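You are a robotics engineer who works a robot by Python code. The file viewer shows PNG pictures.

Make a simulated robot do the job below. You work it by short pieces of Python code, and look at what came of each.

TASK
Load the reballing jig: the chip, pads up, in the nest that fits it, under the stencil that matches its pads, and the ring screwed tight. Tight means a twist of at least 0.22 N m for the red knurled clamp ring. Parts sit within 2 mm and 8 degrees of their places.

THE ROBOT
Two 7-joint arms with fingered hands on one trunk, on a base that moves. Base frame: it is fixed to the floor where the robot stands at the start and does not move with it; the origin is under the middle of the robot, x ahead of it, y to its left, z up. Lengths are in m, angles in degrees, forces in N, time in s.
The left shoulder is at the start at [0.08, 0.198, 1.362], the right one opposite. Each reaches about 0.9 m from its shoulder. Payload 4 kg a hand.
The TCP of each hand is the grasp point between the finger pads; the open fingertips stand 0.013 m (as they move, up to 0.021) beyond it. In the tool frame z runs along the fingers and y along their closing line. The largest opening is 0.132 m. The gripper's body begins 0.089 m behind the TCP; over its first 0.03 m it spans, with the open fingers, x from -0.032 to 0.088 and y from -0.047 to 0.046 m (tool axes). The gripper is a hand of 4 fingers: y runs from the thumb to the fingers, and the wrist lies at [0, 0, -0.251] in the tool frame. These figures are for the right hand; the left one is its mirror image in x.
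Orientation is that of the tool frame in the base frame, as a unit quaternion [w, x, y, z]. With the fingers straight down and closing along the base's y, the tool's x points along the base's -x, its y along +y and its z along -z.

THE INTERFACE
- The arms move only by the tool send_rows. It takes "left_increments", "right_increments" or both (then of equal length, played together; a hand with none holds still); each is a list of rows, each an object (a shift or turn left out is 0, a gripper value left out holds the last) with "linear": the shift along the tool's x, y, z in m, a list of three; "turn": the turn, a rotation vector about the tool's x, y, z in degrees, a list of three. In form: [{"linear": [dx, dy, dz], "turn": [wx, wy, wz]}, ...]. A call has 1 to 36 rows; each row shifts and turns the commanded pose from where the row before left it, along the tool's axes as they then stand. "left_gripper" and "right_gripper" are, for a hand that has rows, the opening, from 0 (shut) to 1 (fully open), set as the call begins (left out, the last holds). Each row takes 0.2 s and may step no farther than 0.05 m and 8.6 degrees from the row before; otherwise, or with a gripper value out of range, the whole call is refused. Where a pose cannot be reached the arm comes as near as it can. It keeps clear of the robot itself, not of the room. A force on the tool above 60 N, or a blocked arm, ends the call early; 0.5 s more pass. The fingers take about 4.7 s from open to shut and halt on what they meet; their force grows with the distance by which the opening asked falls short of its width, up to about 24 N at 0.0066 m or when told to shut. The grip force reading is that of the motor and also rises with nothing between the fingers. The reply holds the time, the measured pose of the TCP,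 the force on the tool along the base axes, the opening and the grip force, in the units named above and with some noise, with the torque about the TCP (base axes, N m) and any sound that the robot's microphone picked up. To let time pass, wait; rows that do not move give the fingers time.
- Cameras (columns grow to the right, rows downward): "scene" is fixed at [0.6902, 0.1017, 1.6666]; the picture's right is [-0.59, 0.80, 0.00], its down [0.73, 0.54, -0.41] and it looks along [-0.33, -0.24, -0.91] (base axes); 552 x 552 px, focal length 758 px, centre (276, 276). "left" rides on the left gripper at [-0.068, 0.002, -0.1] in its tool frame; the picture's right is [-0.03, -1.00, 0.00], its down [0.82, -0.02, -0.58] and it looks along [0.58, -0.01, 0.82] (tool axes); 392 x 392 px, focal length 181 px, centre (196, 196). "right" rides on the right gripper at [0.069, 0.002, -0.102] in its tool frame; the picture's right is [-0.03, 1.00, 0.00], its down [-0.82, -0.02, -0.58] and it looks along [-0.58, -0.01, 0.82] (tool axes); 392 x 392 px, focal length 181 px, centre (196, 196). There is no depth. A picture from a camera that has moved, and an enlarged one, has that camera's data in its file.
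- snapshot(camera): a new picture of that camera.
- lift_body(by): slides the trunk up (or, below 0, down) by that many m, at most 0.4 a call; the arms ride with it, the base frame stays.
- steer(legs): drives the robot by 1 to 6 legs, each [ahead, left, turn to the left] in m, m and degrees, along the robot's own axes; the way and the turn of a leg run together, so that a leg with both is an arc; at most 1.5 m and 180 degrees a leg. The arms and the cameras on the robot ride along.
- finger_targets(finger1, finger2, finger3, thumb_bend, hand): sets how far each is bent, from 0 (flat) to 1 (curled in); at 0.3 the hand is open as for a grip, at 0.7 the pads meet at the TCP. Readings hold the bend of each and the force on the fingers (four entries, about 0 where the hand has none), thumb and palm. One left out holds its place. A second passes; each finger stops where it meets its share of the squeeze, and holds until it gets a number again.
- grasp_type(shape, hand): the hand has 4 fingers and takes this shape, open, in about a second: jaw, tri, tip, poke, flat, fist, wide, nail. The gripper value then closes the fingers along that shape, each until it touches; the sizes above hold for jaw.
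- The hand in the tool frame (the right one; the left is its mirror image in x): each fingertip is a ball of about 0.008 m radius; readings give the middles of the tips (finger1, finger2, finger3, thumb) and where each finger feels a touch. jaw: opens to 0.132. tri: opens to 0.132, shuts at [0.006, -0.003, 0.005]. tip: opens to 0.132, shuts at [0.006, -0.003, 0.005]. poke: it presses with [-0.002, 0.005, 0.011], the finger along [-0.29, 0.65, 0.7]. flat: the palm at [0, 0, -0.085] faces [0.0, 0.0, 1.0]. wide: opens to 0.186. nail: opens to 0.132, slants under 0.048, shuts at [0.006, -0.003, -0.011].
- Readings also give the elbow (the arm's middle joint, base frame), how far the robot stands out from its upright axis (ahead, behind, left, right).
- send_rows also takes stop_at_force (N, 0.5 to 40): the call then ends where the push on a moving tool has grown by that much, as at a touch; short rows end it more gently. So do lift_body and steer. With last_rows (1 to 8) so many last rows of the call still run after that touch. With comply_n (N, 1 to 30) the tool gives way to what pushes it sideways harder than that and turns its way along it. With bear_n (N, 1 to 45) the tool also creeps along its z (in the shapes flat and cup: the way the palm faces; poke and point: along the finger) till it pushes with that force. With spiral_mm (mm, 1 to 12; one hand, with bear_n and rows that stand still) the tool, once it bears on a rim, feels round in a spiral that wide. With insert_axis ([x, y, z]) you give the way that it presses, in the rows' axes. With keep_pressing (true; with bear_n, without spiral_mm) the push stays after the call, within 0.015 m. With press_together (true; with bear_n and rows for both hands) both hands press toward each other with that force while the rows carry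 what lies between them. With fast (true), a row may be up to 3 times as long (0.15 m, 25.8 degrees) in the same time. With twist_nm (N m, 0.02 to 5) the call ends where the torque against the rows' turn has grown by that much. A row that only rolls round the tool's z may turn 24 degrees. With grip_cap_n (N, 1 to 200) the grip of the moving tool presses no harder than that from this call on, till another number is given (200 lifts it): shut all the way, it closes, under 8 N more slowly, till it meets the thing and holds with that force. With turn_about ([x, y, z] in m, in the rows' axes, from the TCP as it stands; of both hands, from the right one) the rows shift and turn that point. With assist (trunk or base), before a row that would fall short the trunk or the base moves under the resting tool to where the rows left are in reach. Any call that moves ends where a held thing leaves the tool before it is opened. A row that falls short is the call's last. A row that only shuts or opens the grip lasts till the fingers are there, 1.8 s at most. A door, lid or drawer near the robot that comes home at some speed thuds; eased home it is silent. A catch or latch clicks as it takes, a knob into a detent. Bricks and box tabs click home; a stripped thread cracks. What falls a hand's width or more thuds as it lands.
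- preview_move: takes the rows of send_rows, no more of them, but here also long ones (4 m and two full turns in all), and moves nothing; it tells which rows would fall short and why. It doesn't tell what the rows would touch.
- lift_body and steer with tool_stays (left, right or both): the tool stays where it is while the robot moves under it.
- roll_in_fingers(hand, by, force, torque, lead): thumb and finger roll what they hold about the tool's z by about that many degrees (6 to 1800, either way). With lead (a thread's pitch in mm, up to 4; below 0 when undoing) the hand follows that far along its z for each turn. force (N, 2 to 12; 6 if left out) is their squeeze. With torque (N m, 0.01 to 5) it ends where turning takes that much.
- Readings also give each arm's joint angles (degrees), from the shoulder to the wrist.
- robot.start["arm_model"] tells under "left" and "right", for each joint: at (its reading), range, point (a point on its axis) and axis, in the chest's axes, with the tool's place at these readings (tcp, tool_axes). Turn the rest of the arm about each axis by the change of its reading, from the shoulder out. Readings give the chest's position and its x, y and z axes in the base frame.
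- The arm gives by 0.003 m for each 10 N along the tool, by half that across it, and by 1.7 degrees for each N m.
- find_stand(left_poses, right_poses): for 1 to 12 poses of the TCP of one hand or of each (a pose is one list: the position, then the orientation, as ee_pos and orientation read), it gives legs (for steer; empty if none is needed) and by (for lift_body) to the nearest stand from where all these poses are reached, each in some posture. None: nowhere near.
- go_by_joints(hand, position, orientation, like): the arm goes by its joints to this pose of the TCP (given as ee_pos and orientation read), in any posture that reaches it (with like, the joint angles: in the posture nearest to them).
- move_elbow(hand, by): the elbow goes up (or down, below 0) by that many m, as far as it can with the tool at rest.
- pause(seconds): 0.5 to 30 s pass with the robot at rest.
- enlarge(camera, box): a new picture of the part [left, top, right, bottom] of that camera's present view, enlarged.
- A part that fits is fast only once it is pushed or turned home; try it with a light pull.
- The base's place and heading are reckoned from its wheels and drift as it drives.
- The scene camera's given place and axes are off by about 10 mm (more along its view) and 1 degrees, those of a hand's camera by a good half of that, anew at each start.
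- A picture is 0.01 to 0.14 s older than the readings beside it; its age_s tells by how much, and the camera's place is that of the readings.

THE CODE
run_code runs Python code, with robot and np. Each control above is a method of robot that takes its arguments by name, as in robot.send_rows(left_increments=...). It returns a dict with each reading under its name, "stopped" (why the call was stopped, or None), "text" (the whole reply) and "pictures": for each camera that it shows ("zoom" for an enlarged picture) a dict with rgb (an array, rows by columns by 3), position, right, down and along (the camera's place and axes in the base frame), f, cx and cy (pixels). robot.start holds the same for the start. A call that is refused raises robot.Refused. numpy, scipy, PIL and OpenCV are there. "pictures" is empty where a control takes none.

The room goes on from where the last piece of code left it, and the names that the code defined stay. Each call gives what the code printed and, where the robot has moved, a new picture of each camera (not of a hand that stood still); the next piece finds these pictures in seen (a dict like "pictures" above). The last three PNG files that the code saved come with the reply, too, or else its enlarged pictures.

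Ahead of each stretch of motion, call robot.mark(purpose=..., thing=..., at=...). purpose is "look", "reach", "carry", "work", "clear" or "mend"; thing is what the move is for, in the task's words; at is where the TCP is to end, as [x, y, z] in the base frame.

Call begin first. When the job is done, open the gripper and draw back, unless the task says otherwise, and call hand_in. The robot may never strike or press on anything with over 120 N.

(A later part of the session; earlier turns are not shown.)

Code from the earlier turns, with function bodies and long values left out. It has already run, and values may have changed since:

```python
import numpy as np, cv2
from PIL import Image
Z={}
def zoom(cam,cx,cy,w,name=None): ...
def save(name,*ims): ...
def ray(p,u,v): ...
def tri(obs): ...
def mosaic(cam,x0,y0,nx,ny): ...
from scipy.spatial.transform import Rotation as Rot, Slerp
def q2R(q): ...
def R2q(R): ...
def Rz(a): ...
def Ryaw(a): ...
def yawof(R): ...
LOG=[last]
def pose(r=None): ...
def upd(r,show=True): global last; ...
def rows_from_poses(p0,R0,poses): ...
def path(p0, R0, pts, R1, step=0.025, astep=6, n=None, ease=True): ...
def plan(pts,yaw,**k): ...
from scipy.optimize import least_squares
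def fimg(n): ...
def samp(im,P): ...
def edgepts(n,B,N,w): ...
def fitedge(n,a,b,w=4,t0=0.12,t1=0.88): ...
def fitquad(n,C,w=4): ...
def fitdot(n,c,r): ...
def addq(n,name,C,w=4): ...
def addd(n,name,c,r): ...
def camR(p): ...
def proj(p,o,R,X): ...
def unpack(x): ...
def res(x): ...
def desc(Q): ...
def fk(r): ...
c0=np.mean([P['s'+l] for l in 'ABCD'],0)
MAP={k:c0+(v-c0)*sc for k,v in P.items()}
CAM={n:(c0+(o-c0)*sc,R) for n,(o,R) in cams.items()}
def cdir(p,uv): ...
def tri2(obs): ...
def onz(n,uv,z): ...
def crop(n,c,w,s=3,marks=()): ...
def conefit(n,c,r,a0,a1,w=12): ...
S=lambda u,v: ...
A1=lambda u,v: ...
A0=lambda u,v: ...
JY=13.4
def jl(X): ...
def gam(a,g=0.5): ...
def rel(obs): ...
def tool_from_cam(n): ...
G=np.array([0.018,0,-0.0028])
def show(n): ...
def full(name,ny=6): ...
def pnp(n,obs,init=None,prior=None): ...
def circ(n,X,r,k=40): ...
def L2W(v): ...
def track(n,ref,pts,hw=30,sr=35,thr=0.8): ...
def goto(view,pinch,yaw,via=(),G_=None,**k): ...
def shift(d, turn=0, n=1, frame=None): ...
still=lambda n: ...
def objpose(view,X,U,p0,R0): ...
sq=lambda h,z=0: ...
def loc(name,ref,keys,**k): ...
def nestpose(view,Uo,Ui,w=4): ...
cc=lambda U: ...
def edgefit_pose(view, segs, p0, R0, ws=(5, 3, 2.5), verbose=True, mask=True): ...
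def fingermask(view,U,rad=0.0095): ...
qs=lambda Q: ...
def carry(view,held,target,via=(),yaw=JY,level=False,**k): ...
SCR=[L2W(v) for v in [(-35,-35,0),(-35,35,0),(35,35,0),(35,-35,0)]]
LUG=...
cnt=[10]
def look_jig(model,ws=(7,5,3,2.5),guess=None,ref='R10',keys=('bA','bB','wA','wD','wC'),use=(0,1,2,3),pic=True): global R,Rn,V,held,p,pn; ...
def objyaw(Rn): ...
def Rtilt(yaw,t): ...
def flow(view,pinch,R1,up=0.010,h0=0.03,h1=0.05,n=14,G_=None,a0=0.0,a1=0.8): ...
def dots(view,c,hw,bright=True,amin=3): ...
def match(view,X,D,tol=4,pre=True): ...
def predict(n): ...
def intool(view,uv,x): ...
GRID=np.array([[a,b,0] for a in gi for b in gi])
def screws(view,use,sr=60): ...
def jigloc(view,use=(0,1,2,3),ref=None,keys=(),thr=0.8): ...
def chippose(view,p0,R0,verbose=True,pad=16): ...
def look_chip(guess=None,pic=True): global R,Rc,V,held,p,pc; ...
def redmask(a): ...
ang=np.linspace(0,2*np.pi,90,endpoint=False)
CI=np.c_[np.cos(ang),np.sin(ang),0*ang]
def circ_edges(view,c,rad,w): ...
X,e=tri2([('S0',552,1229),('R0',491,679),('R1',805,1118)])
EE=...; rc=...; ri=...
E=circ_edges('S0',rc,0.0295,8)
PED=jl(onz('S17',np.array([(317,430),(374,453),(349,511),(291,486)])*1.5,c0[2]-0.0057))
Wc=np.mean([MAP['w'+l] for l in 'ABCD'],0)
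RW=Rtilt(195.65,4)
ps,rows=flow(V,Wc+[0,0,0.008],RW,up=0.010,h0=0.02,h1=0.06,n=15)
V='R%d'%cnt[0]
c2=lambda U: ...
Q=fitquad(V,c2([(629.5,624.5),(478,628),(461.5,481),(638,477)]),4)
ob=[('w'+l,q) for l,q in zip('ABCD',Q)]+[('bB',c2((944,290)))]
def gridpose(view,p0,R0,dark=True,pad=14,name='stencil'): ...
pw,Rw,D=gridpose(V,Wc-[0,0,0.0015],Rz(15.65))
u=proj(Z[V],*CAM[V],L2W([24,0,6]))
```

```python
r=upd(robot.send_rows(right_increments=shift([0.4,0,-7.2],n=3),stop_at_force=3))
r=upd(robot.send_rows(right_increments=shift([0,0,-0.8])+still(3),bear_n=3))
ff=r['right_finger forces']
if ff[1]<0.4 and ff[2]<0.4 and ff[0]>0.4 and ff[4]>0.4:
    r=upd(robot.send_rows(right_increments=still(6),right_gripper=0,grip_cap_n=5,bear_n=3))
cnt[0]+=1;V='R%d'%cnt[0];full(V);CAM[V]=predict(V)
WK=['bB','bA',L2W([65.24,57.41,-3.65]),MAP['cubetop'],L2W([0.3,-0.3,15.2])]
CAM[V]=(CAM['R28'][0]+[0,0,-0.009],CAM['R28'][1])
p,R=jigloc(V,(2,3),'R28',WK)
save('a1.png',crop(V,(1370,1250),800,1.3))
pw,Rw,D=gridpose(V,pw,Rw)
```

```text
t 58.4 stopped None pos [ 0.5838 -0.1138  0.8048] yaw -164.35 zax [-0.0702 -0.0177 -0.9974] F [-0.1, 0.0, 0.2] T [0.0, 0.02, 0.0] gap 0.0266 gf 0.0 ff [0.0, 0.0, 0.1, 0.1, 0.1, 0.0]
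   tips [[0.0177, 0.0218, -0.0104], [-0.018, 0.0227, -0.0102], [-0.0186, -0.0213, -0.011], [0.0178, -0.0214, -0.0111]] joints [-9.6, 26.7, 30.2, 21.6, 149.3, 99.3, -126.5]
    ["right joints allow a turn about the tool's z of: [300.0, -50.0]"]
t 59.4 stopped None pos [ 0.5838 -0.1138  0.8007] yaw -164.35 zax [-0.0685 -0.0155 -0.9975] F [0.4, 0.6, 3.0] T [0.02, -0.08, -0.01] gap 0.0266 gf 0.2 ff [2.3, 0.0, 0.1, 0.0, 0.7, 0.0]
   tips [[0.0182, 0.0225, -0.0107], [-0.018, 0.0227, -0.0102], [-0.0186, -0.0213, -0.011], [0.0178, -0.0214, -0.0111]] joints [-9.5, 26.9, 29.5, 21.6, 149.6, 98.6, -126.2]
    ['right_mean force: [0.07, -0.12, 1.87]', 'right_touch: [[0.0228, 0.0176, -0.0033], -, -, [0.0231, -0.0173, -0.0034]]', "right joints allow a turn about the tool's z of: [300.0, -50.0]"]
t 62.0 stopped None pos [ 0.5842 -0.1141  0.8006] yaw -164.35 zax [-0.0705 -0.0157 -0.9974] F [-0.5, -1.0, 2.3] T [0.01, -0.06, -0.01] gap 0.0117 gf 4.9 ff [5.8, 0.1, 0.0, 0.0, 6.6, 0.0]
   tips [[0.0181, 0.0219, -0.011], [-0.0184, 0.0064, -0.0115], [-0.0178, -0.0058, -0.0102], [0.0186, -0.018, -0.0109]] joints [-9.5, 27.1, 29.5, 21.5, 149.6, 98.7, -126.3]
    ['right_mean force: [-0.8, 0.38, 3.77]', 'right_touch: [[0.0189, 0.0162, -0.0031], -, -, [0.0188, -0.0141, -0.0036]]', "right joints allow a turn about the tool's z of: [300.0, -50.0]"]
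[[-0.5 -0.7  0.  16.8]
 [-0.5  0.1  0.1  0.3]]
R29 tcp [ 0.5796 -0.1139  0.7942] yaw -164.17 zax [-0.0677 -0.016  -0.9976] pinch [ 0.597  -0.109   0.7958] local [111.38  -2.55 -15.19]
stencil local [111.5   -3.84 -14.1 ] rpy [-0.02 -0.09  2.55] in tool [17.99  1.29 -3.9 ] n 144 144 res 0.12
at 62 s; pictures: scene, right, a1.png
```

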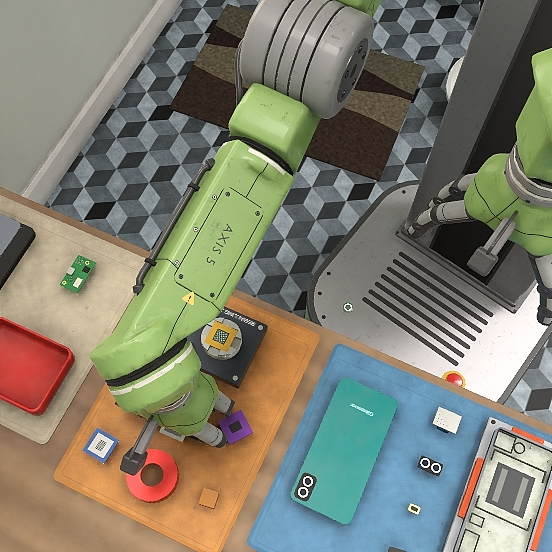

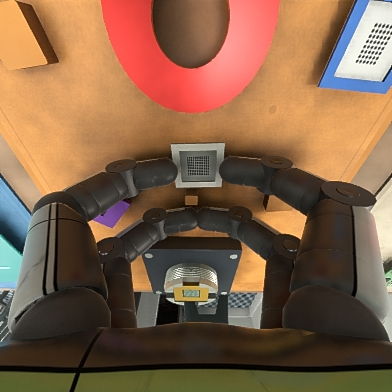

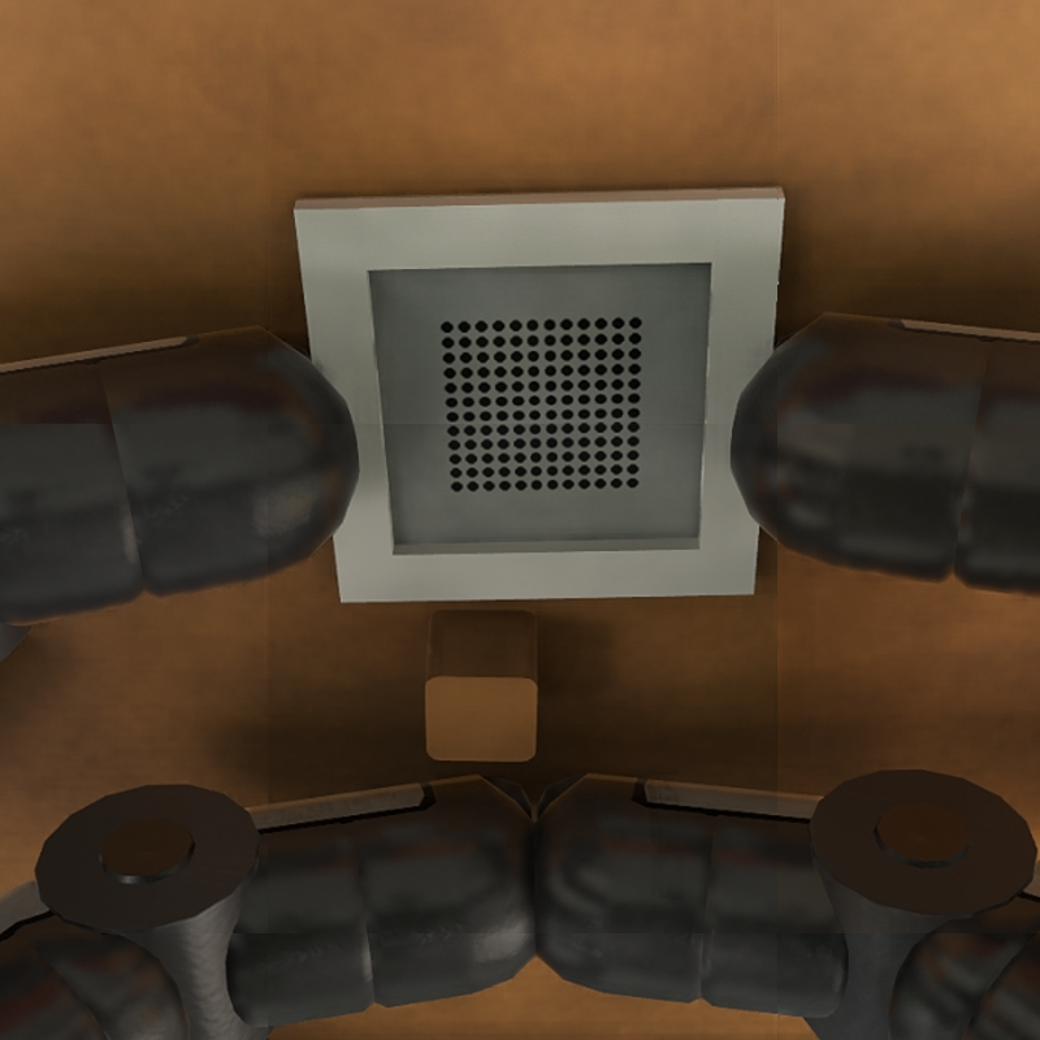

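```python
held=(R.T@(pw-p),R.T@Rw)
robot.mark(purpose='carry',thing='white stencil',at=[0.475,-0.136,0.83])
r=upd(robot.send_rows(right_increments=shift([0,0,4])+shift([0,0,8])))
cnt[0]+=1;V='R%d'%cnt[0];full(V)
CAM[V]=(CAM['R28'][0]+[0,0,0.002],CAM['R28'][1])
p,R=jigloc(V,(0,1,2,3),'R28',['bB','bA',L2W([0.3,-0.3,15.2])])
save('a1.png',crop(V,(1370,1250),800,1.3))
pw,Rw,D=gridpose(V,p+R@held[0],R@held[1])
```

```text
t 62.8 stopped None pos [ 0.5854 -0.1149  0.8114] yaw -164.57 zax [-0.0728 -0.0139 -0.9973] F [0.5, -0.3, -0.3] T [0.04, 0.01, 0.02] gap 0.0111 gf 4.9 ff [5.0, 0.1, 0.0, 0.1, 5.0, 0.0]
   tips [[0.0181, 0.0219, -0.011], [-0.0184, 0.0064, -0.0115], [-0.0178, -0.0058, -0.0102], [0.0184, -0.0179, -0.0105]] joints [-9.5, 25.4, 32.3, 22.1, 148.5, 101.1, -127.4]
    ['right_touch: [[0.0189, 0.0165, -0.0028], -, -, [0.0182, -0.0142, -0.0024]]', "right joints allow a turn about the tool's z of: [300.0, -50.0]"]
screw 2 not seen 0.6003723740577698
screw 2 not seen 0.474325031042099
[[ -0.1   0.5   1.2   0.3  -0.3 -16.2]
 [ -0.5   0.    0.9   0.   -0.2  -0.1]]
R30 tcp [ 0.5797 -0.1147  0.804 ] yaw -164.42 zax [-0.0727 -0.017  -0.9972] pinch [ 0.5972 -0.1099  0.8054] local [111.34  -3.46  -5.51]
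stencil local [111.42  -4.61  -4.87] rpy [-0.92  1.    2.35] in tool [17.99  1.15 -3.44] n 144 144 res 0.12
at 63 s; pictures: scene, right, a1.png
```

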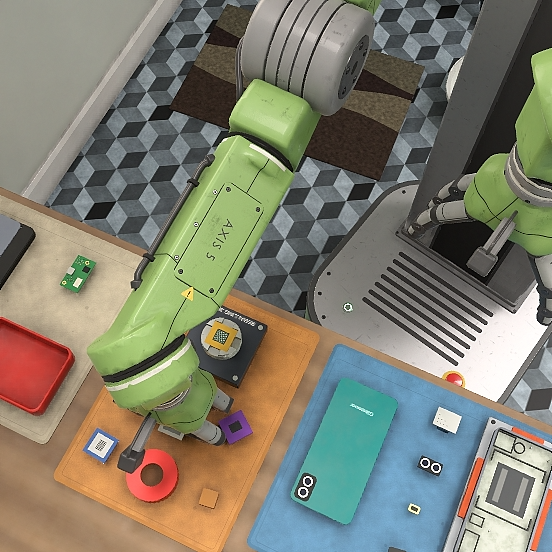

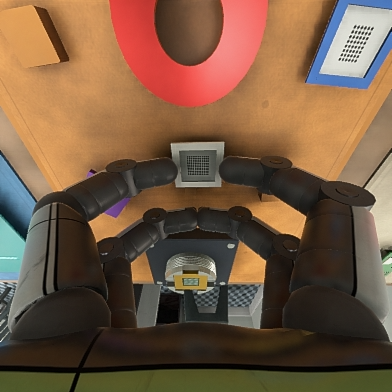

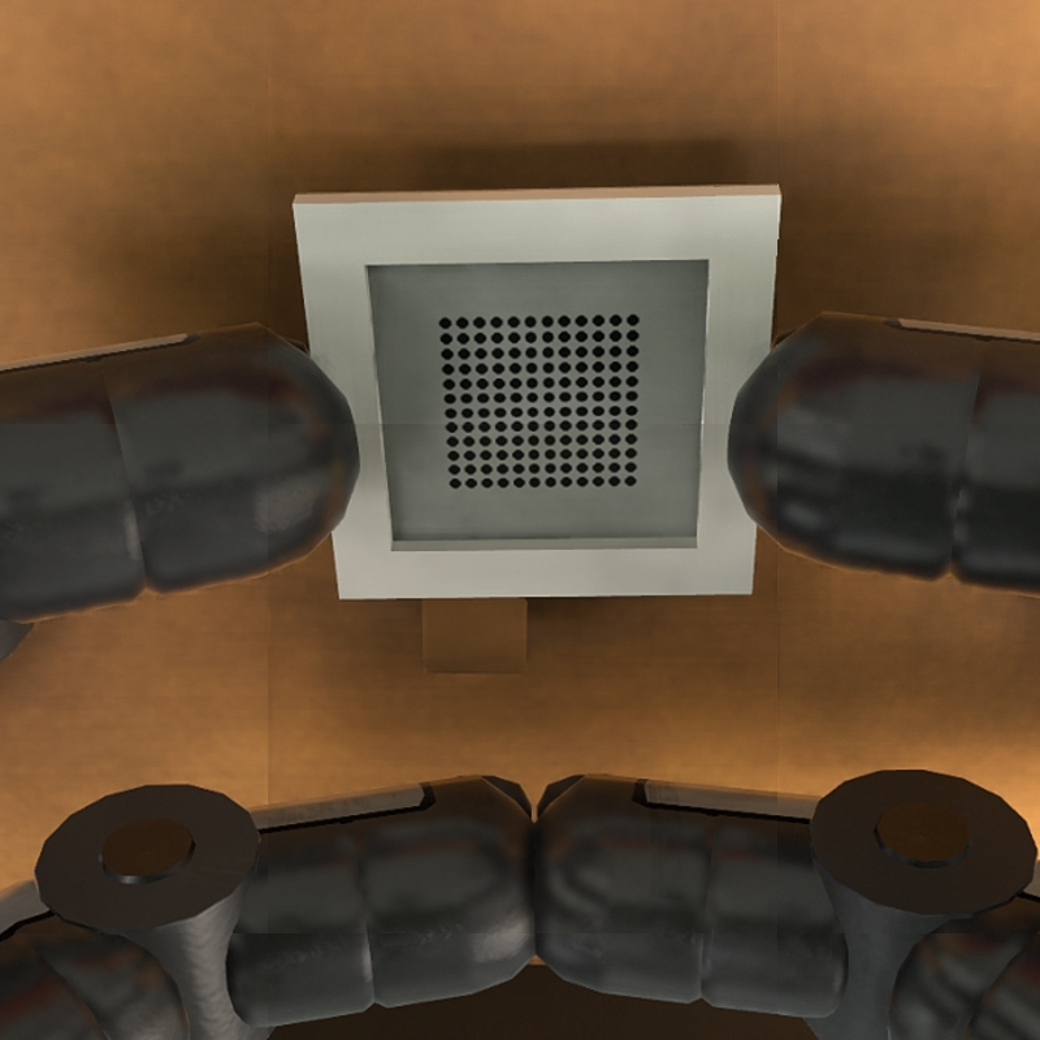

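```python
held=(R.T@(pw-p),R.T@Rw)
R1=Rtilt(yawof(R)-objyaw(Rw),4.3)
p0,R0=tool_from_cam(V);tg=L2W([0,0,20])-R1@held[0]
ps=path(p0,R0,[p0+[0,0,0.05],tg+[0.02,0.005,0.015],tg],R1,n=10)
for x,Rr in ps: print(jl(x+Rr@G),jl(x+Rr@(G*[-1,1,1])))
assert all(jl(x+Rr@(G*[-1,1,1]))[2]>21 or jl(x+Rr@(G*[-1,1,1]))[0]>55 for x,Rr in ps)
r=upd(robot.send_rows(right_increments=rows_from_poses(p0,R0,ps)+still(3)))
def look_st(guess=None,pic=True):
    global p,R,pw,Rw,held,V
    cnt[0]+=1;V='R%d'%cnt[0]
    m=mosaic('right',112,56,3,3);m['read']=LOG[-1];Z[V]=m;CAM[V]=predict(V)
    p,R=jigloc(V)
    if pic: save('a1.png',crop(V,proj(Z[V],*CAM[V],L2W([0,0,16])),560,2,proj(Z[V],*CAM[V],LUG)))
    pw,Rw,D=gridpose(V,*(guess or (p+R@held[0],R@held[1])));held=(R.T@(pw-p),R.T@Rw)
look_st()
```

```text
[110.59  -3.46   1.99] [74.71 -4.74  4.68]
[106.24  -3.25  12.43] [70.36 -4.41 15.11]
[95.98 -2.72 22.14] [60.09 -3.73 24.83]
[81.16 -1.96 28.39] [45.27 -2.78 31.08]
[64.33 -1.12 31.23] [28.43 -1.75 33.92]
[47.24 -0.32 31.45] [11.35 -0.76 34.14]
[31.2   0.37 29.76] [-4.7   0.11 32.46]
[17.29  0.87 26.75] [-18.61   0.77  29.45]
[ 6.56  1.13 23.01] [-29.34   1.16  25.71]
[-0.04  1.15 19.36] [-35.94   1.26  22.06]
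t 65.5 stopped None pos [ 0.4743 -0.1342  0.8366] yaw -166.79 zax [-0.0683 -0.018  -0.9975] F [-0.3, -0.7, -0.7] T [0.01, 0.02, 0.02] gap 0.0111 gf 4.8 ff [4.9, 0.0, 0.0, 0.1, 4.9, 0.0]
   tips [[0.0181, 0.0219, -0.011], [-0.0184, 0.0064, -0.0115], [-0.0178, -0.0058, -0.0102], [0.0184, -0.0179, -0.0105]] joints [-9.4, -14.2, 63.6, 41.7, 140.4, 117.0, -133.0]
    ['right_mean force: [-0.17, -0.05, 0.11]', 'right_touch: [[0.0181, 0.0156, -0.0033], -, -, [0.0183, -0.0142, -0.0029]]', "right joints allow a turn about the tool's z of: [320.0, -40.0]"]
[[-0.  0. -0. -0.]
 [-0.  0. -0.  0.]]
R31 tcp [ 0.4695 -0.1351  0.8298] yaw -166.83 zax [-0.0707 -0.0196 -0.9973] pinch [ 0.4872 -0.131   0.8313] local [-0.56  1.49 20.36]
stencil local [-0.52  0.35 20.98] rpy [-1.25  1.27 -0.07] in tool [17.99  1.14 -3.41] n 144 144 res 0.11
at 66 s; pictures: scene, right, a1.png
```

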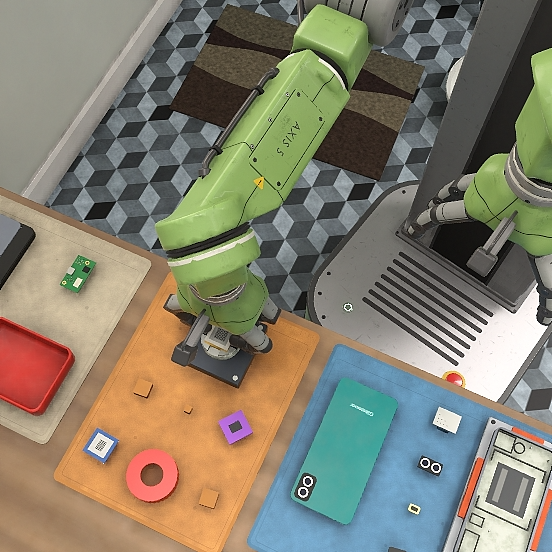

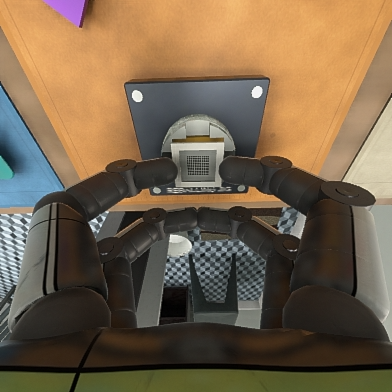

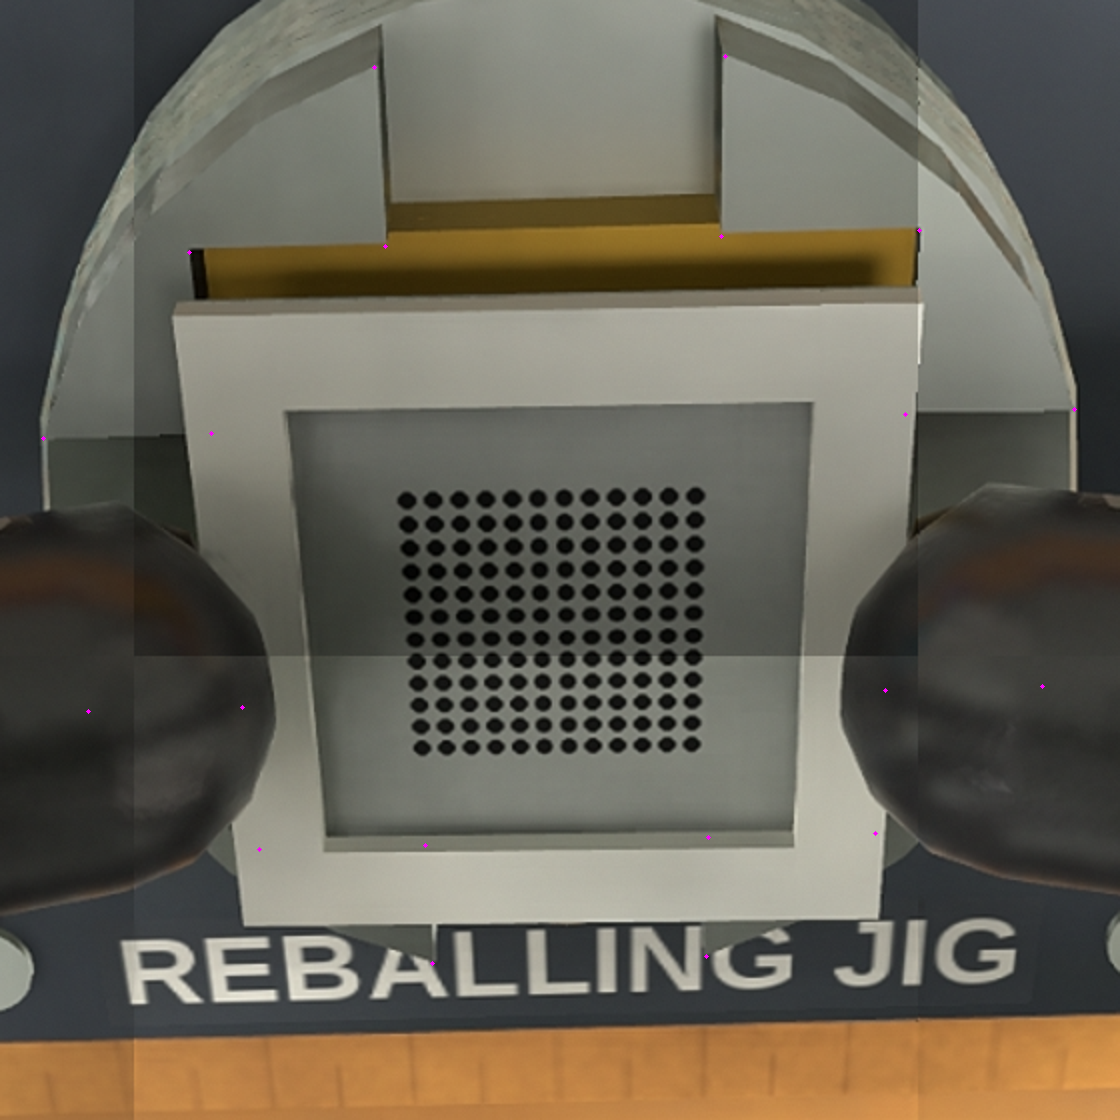

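```python
l=jl(pw)
r=upd(robot.send_rows(right_increments=shift([0.2,-0.45,17.0-l[2]],n=3)+still(3)))
look_st()
```

```text
t 66.8 stopped None pos [ 0.4741 -0.1345  0.8324] yaw -166.80 zax [-0.0701 -0.0202 -0.9973] F [0.1, -0.6, -0.7] T [-0.02, -0.03, 0.06] gap 0.0111 gf 5.2 ff [4.9, 0.0, 0.0, 0.0, 5.1, 0.0]
   tips [[0.0181, 0.0219, -0.011], [-0.0184, 0.0064, -0.0115], [-0.0178, -0.0058, -0.0102], [0.0184, -0.0179, -0.0105]] joints [-9.3, -13.8, 62.8, 41.6, 140.8, 116.3, -132.7]
    ['right_mean force: [-0.03, 0.06, -0.02]', 'right_touch: [[0.0179, 0.0149, -0.0034], -, -, [0.0176, -0.0136, -0.0028]]', "right joints allow a turn about the tool's z of: [310.0, -40.0]"]
[[-0.   0.1 -0.  -0. ]
 [ 0.   0.  -0.   0. ]]
R32 tcp [ 0.4699 -0.1354  0.8261] yaw -166.82 zax [-0.0708 -0.0196 -0.9973] pinch [ 0.4876 -0.1313  0.8275] local [-0.27  1.1  16.57]
stencil local [-0.24 -0.04 17.18] rpy [-1.25  1.27 -0.06] in tool [17.99  1.14 -3.41] n 144 144 res 0.12
at 67 s; pictures: scene, right, a1.png
```

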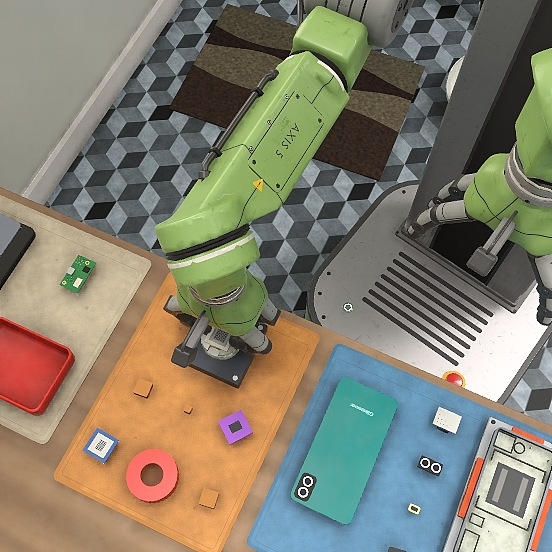

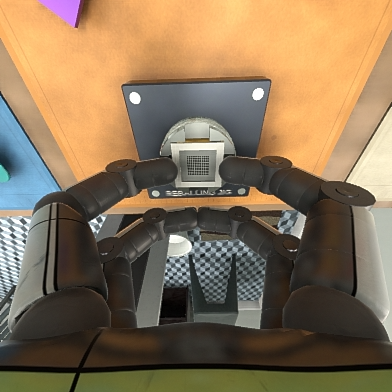

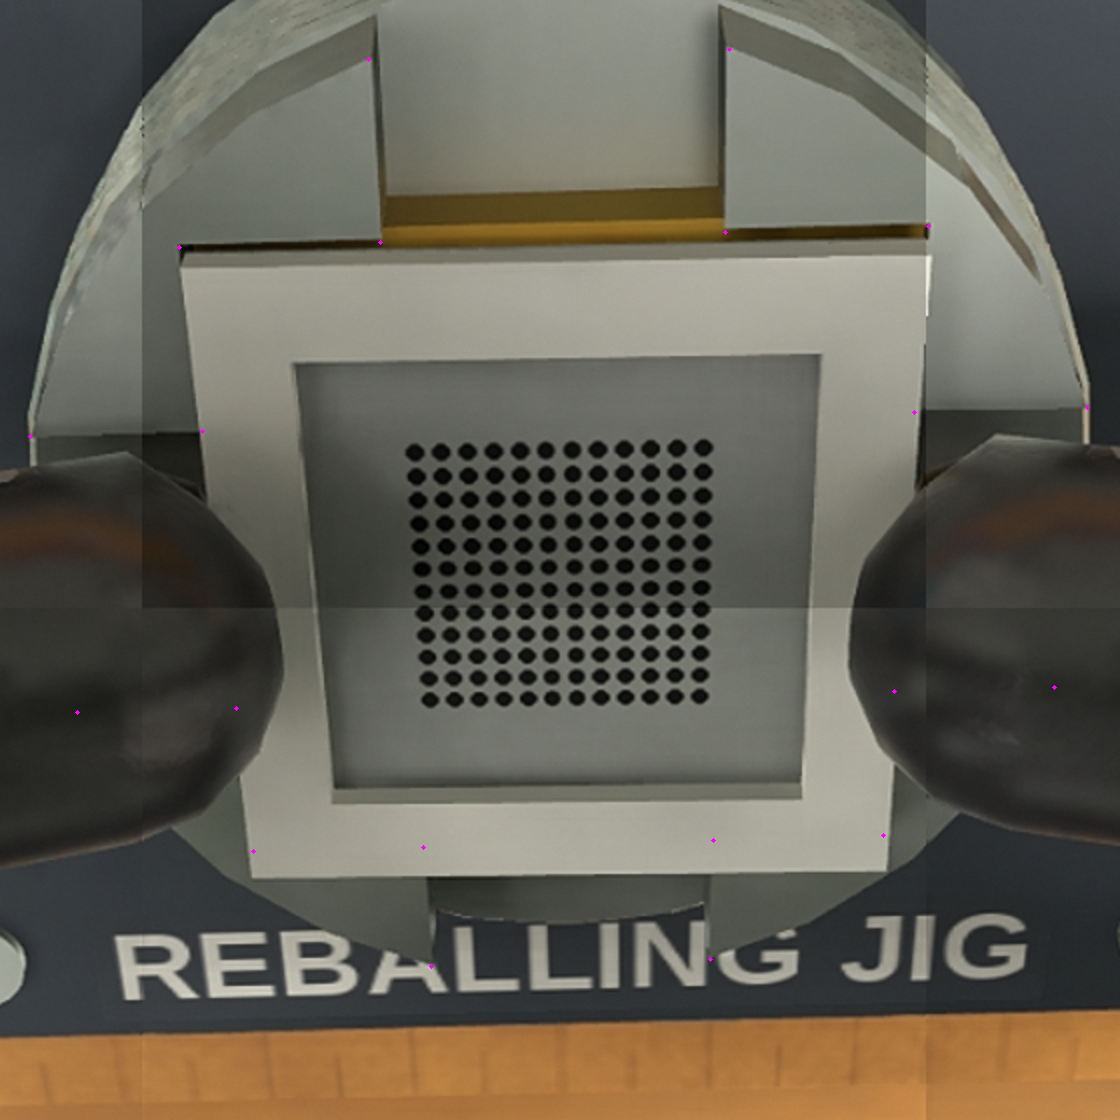

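```python
r=upd(robot.send_rows(right_increments=shift([0.1,0,-0.6])+shift([0.3,0.1,-0.6])+shift([0,0,-1.0])+still(3)))
look_st()
```

```text
t 68.1 stopped None pos [ 0.4755 -0.1349  0.83  ] yaw -166.80 zax [-0.0681 -0.02   -0.9975] F [-1.1, 0.5, 3.4] T [0.03, -0.06, 0.0] gap 0.0111 gf 5.1 ff [7.0, 0.0, 0.0, 0.0, 7.1, 0.0]
   tips [[0.0181, 0.0219, -0.011], [-0.0184, 0.0064, -0.0115], [-0.0178, -0.0058, -0.0102], [0.0184, -0.0179, -0.0105]] joints [-9.3, -13.5, 62.4, 41.6, 141.1, 115.8, -132.5]
    ['right_mean force: [-0.87, 0.54, 3.01]', 'right_touch: [[0.0175, 0.0164, -0.0035], -, -, [0.0181, -0.0143, -0.0027]]', "right joints allow a turn about the tool's z of: [310.0, -40.0]"]
[[-0.1  0.   0.   0. ]
 [ 0.   0.   0.  -0.1]]
R33 tcp [ 0.4703 -0.135   0.8245] yaw -166.81 zax [-0.0687 -0.0186 -0.9975] pinch [ 0.488  -0.1309  0.826 ] local [ 0.19  1.42 15.08]
stencil local [ 0.19  0.06 15.81] rpy [-0.05  0.13 -0.03] in tool [17.96  1.36 -3.53] n 144 144 res 0.12
at 68 s; pictures: scene, a1.png
```

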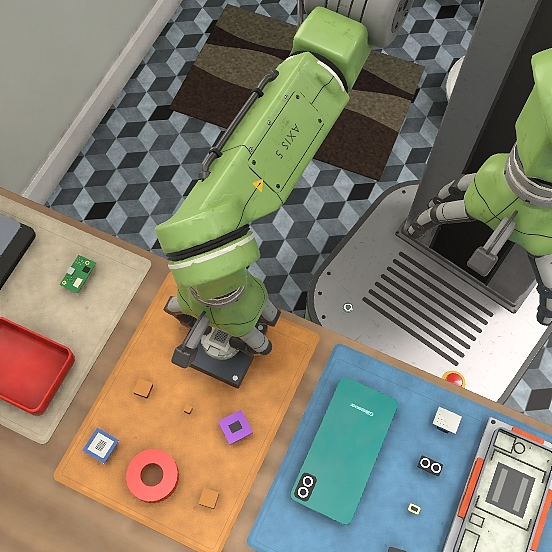

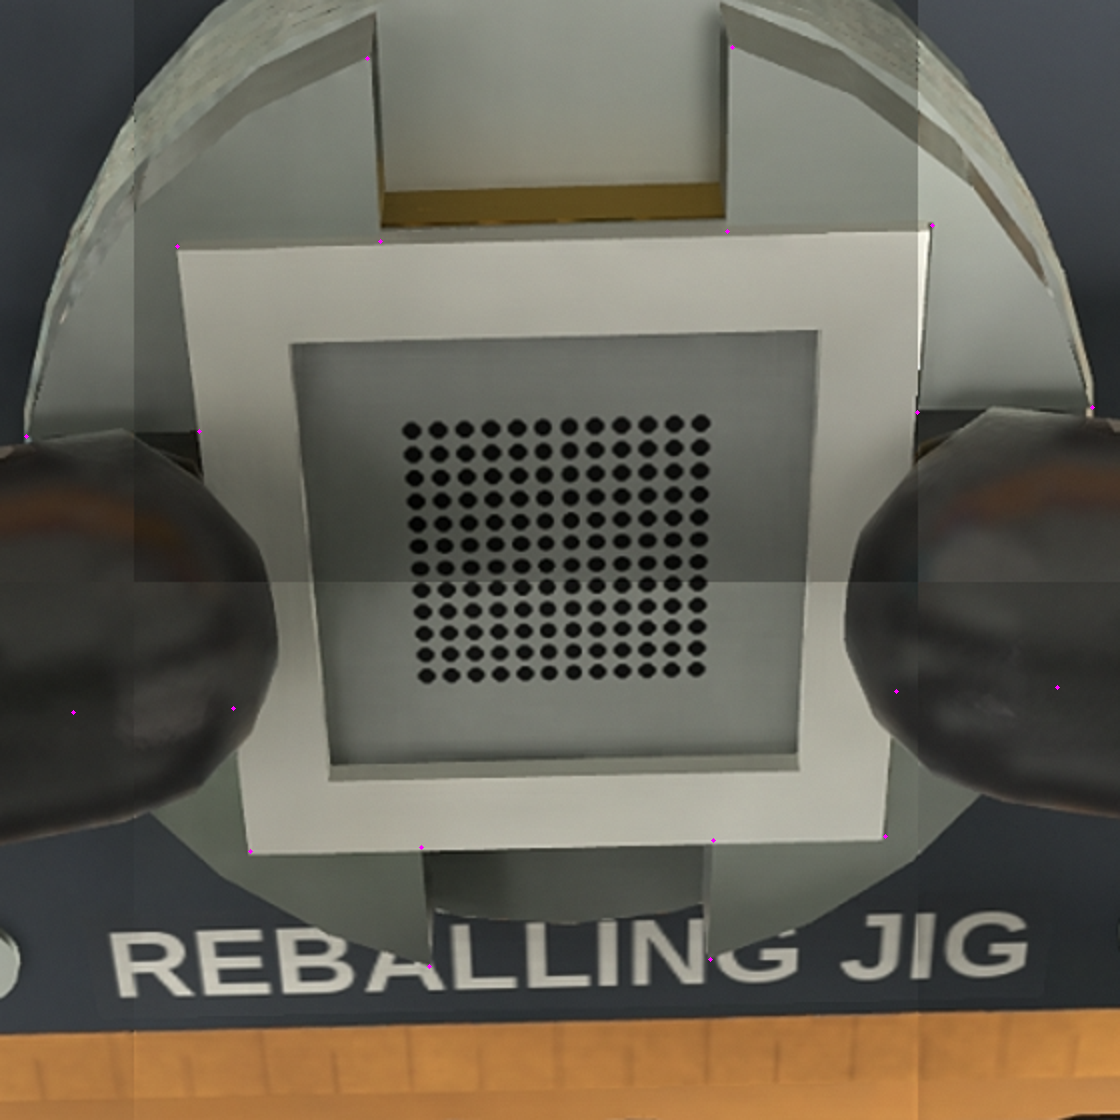

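```python
robot.mark(purpose='clear',thing='white stencil',at=[0.485,-0.132,0.87])
r=upd(robot.send_rows(right_increments=still(3),right_gripper=0.029/0.132))
look_st(guess=(pw,Rw))
assert max(r['right_finger forces'])<1.5 and jl(pw)[2]<16.2
r=upd(robot.send_rows(right_increments=shift([0,0,5])+shift([0,0,12])+shift([4,0,14])+shift([10,0,12])))
robot.mark(purpose='reach',thing='red knurled clamp ring',at=[0.662,-0.092,0.818])
r=upd(robot.grasp_type(shape='jaw',hand='right'))
cnt[0]+=1;V='R%d'%cnt[0];full(V);CAM[V]=predict(V);p,R=jigloc(V)
pw,Rw,D=gridpose(V,pw,Rw)
rows=goto(V,L2W([175,0,-1]),215,G_=np.zeros(3),via=[lambda a,b:b+[0,0,0.07]],n=10)
print(robot.preview_move(right_increments=rows)['text'])
```

```text
t 69.9 stopped None pos [ 0.4741 -0.1347  0.8301] yaw -166.79 zax [-0.0703 -0.0182 -0.9974] F [-0.5, 0.6, 0.4] T [0.02, 0.0, -0.04] gap 0.0303 gf 0.1 ff [0.1, 0.1, 0.0, 0.1, 0.0, 0.0]
   tips [[0.018, 0.0229, -0.0107], [-0.0183, 0.0218, -0.0108], [-0.0172, -0.0219, -0.0112], [0.0187, -0.0242, -0.0118]] joints [-9.3, -13.4, 62.3, 41.4, 141.1, 115.7, -132.4]
    ['right_mean force: [-0.13, -0.01, 1.2]', "right joints allow a turn about the tool's z of: [310.0, -40.0]"]
[[-0.2  0.2 -0.   0. ]
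 [ 0.   0.1 -0.  -0. ]]
R34 tcp [ 0.4702 -0.1354  0.8231] yaw -166.83 zax [-0.0708 -0.0194 -0.9973] pinch [ 0.4879 -0.1313  0.8246] local [ 0.03  1.02 13.66]
stencil local [ 0.15  0.04 15.83] rpy [ 0.06  0.03 -0.01] in tool [17.97  0.99 -4.97] n 144 144 res 0.12
t 71.1 stopped None pos [ 0.4873 -0.1298  0.8741] yaw -166.80 zax [-0.0701 -0.0202 -0.9973] F [-0.2, 0.4, -0.5] T [-0.02, 0.02, 0.01] gap 0.0299 gf 0.0 ff [0.0, 0.0, 0.0, 0.0, 0.0, 0.0]
   tips [[0.018, 0.0229, -0.0107], [-0.0183, 0.0218, -0.0108], [-0.0172, -0.0219, -0.0112], [0.0187, -0.0242, -0.0118]] joints [-9.6, -12.6, 67.9, 40.0, 136.7, 123.3, -136.4]
    ["right joints allow a turn about the tool's z of: [330.0, -40.0]"]
t 72.0 stopped None pos [ 0.4869 -0.1301  0.8741] yaw -166.79 zax [-0.0703 -0.0182 -0.9974] F [0.5, -0.4, 0.3] T [0.01, 0.02, 0.03] gap 0.1242 gf 0.2 ff [0.1, 0.0, 0.0, 0.0, 0.0, 0.1]
   tips [[0.018, 0.0724, 0.0061], [-0.0185, 0.0723, 0.0051], [-0.0172, -0.0714, 0.0063], [0.0182, -0.0716, 0.0051]] joints [-9.6, -12.6, 67.9, 40.0, 136.8, 123.3, -136.5]
    []
[[ 0.  -0.1  0.   0. ]
 [ 0.  -0.   0.1 -0. ]]
R35 tcp [ 0.4825 -0.1318  0.8666] yaw -166.81 zax [-0.071  -0.0206 -0.9973] pinch [ 0.5002 -0.1276  0.8681] local [12.8   1.73 57.12]
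stencil local [ 0.11  0.05 15.78] rpy [0.   0.08 0.02] in tool [ 8.41  1.56 39.36] n 144 144 res 0.09
right hand would fall short: row 9, 10 (row 9: the arm is stretched; short by 0.012 m and 1.0 degrees; the last pose is in reach with the trunk moved by -0.05 m; with assist the robot looks for a place from which the rows are in reach)
right fingertips at the last pose, as now bent (base frame): [[0.721, -0.141, 0.812], [0.692, -0.162, 0.812], [0.607, -0.041, 0.812], [0.636, -0.02, 0.813]]
at 72 s; pictures: scene, right, a1.png
```

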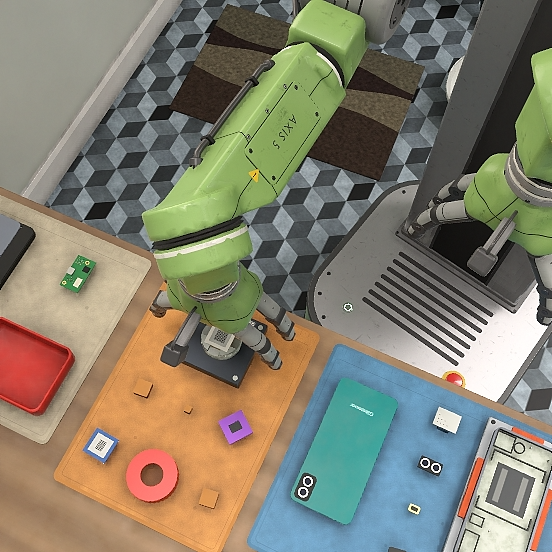

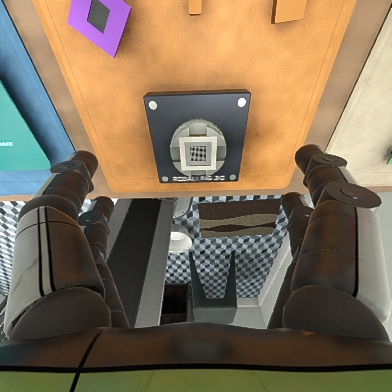

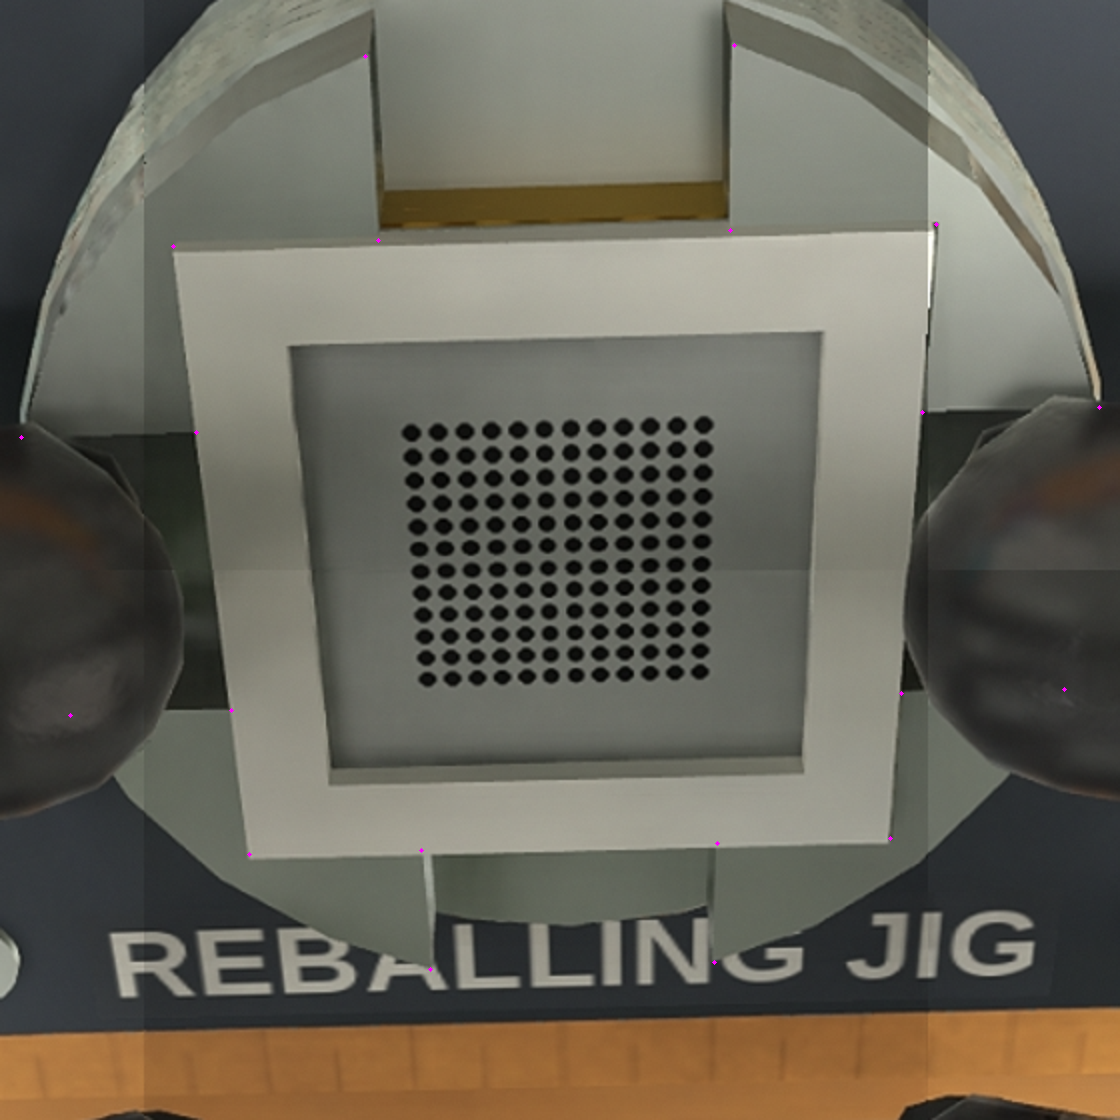

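```python
rows=goto(V,L2W([175,0,75]),215,G_=np.zeros(3),n=12)
print(robot.preview_move(right_increments=rows)['text'])
r=upd(robot.send_rows(right_increments=rows,right_gripper=0.063/0.132))
cnt[0]+=1;V='R%d'%cnt[0];full(V);CAM[V]=predict(V);p,R=show(V)
Image.fromarray(crop(V,(1370,1100),1600,0.7,proj(Z[V],*CAM[V],rc+0.0284*CI))).save('a1.png')
```

```text
every row is in reach
right fingertips at the last pose, as now bent (base frame): [[0.721, -0.141, 0.888], [0.692, -0.163, 0.888], [0.607, -0.041, 0.888], [0.636, -0.021, 0.888]]
t 75.1 stopped None pos [ 0.664  -0.0918  0.8931] yaw -144.98 zax [-0.003   0.0095 -1.    ] F [-0.4, -0.3, 0.8] T [0.02, -0.02, 0.01] gap 0.0628 gf 0.1 ff [0.0, 0.0, 0.1, 0.0, 0.0, 0.0]
   tips [[0.0188, 0.0389, 0.0057], [-0.0179, 0.039, 0.0054], [-0.0172, -0.0391, 0.0058], [0.0188, -0.0397, 0.0063]] joints [-10.0, 47.4, 20.1, 16.3, 149.2, 101.0, -146.2]
    ["right joints allow a turn about the tool's z of: [320.0, -30.0]"]
R36 tcp [ 0.6585 -0.09    0.8869] yaw -144.98 zax [-0.0034  0.0037 -1.    ] pinch [ 0.6733 -0.0797  0.8897] local [192.31   8.27  78.71]
at 75 s; pictures: scene, right, a1.png
```

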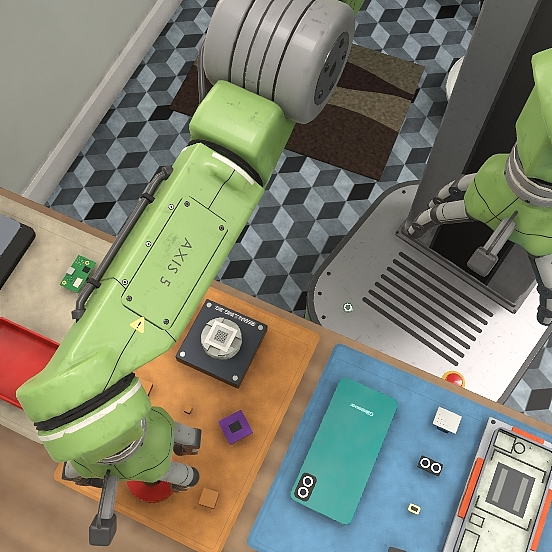

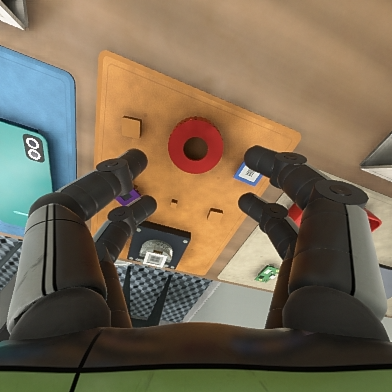

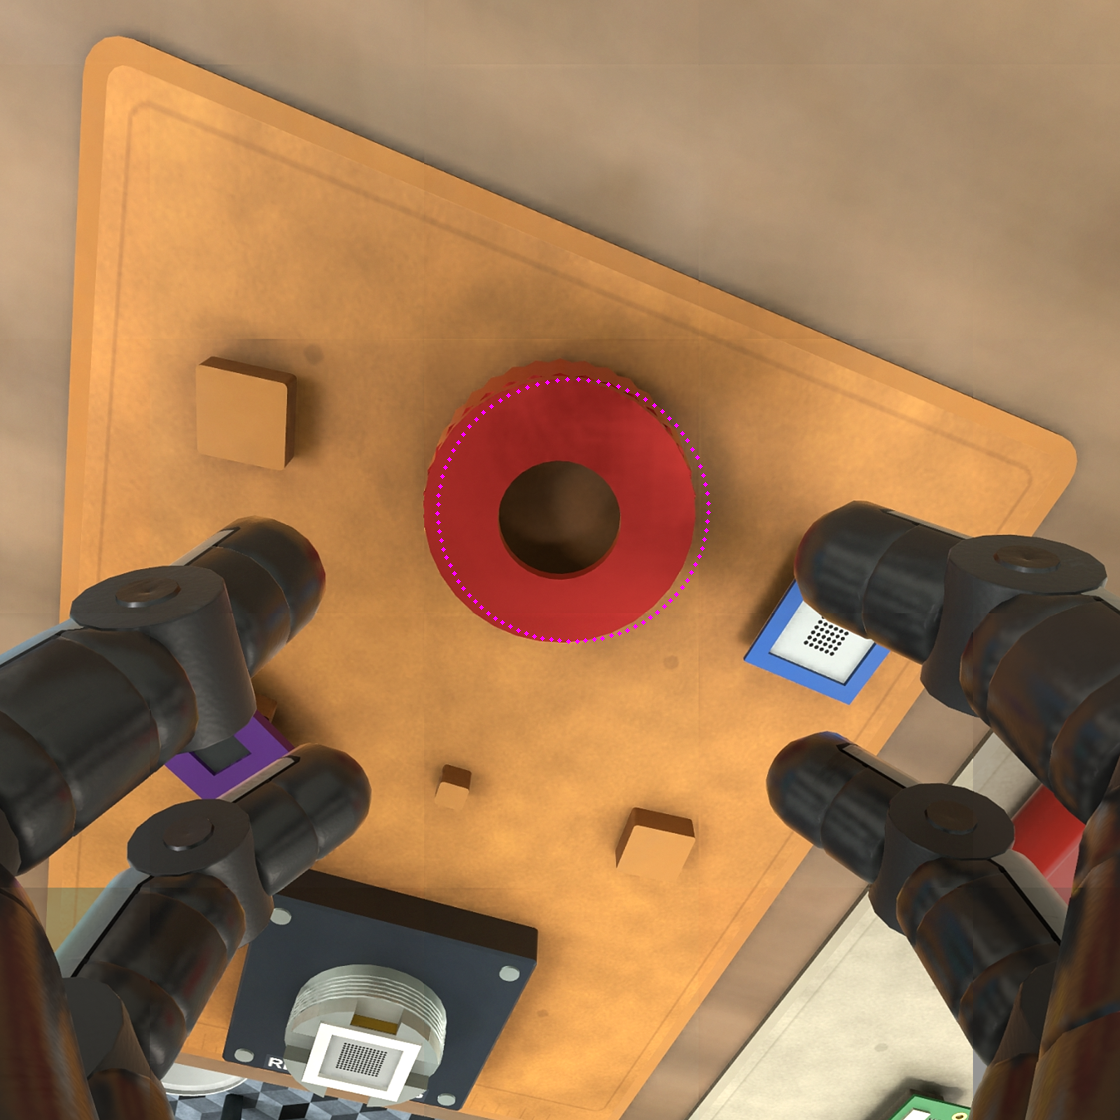

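```python
c3=lambda U:np.array(U,float)/0.7+[570,300]
print(pnp(V,[(SCR[2],c3((281,916))),(SCR[3],c3((509,973))),(SCR[1],c3((243,1055))),(SCR[0],c3((446,1100))),('bB',c3((744,659))),('bA',c3((850,704))),(rc,c3((559.5,521)))],CAM[V]).T)
p,R=show(V);print(jl(p))
r=upd(robot.lift_body(by=-0.055))
cnt[0]+=1;Vp=V;V='R%d'%cnt[0];full(V);CAM[V]=(CAM[Vp][0]-[0,0,0.055],CAM[Vp][1])
def ringpose(view,c,Rr=np.eye(3),ws=(30,10,4,3),verbose=True):
    c=c.copy()
    for w in ws:
        XX=[];EE_=[];NN=[]
        for rad in (0.01288,0.0284):
            X=rad*CI;U=proj(Z[view],*CAM[view],c+X@Rr.T);T=np.roll(U,-1,0)-np.roll(U,1,0);T/=np.linalg.norm(T,axis=1,keepdims=True);N=np.c_[-T[:,1],T[:,0]]
            ok=~fingermask(view,U,0.0105)
            far=(U[:,1]>U[:,1].mean())
            if w>5: ok&=(far if rad>0.02 else ~far)
            E=edgepts(view,U[ok],N[ok],w);XX.append(X[ok]);EE_.append(E);NN.append(N[ok])
        X,E,N=map(np.vstack,(XX,EE_,NN))
        rot=lambda x:Rot.from_rotvec([x[3],x[4],0]).as_matrix()@Rr
        f=lambda x:np.r_[((proj(Z[view],*CAM[view],c+x[:3]+X@rot(x).T)-E)*N).sum(1),x[3:5]*(1e4 if w>5 else 0)]
        s=least_squares(f,np.zeros(5),x_scale=1e-3,loss='soft_l1' if w>5 else 'cauchy',f_scale=1.0);c=c+s.x[:3];Rr=rot(s.x)
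    pt,Rt=tool_from_cam(view)
    if verbose: print('ring top local',jl(c),'axis',(Rz(-JY)@Rr[:,2]).round(4),'in tool',(Rt.T@(c-pt)*1000).round(2),(Rt.T@Rr[:,2]).round(4),'res %.2f'%np.median(np.abs(s.fun)))
    return c,Rr,E
pr,Rr,E=ringpose(V,rc)
p,R=show(V);print(jl(p))
save('a1.png',crop(V,(1370,1300),1400,0.8,E))
```

```text
[[-1.5  0.3  0.7  0.1  0.2 -0.7  0.2]
 [-0.4  0.6  0.3 -0.4  0.6 -0.1 -0.5]]
R36 tcp [ 0.6597 -0.0927  0.8866] yaw -144.95 zax [-0.0027  0.0076 -1.    ] pinch [ 0.6744 -0.0824  0.8895] local [192.83   5.4   78.51]
[176.1   -1.22  75.68]
t 76.4 stopped None pos [ 0.6645 -0.0924  0.8399] yaw -144.98 zax [-0.003   0.0095 -1.    ] F [-0.6, 0.3, 0.7] T [-0.01, -0.03, -0.01] gap 0.0628 gf 0.0 ff [0.0, 0.1, 0.0, 0.0, 0.0, 0.1]
   tips [[0.0188, 0.0389, 0.0057], [-0.0179, 0.039, 0.0054], [-0.0172, -0.0391, 0.0058], [0.0188, -0.0397, 0.0063]] joints [-10.0, 48.0, 17.9, 18.0, 149.2, 100.9, -146.2]
    []
ring top local [174.11   0.1    0.93] axis [ 0.0008 -0.0011  1.    ] in tool [-1.41 -1.81 19.76] [ 0.0025 -0.0065 -1.    ] res 0.28
R37 tcp [ 0.6597 -0.0927  0.8316] yaw -144.95 zax [-0.0027  0.0076 -1.    ] pinch [ 0.6744 -0.0824  0.8345] local [192.83   5.4   23.51]
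[176.1   -1.22  20.68]
at 76 s; pictures: scene, right, left, a1.png
```

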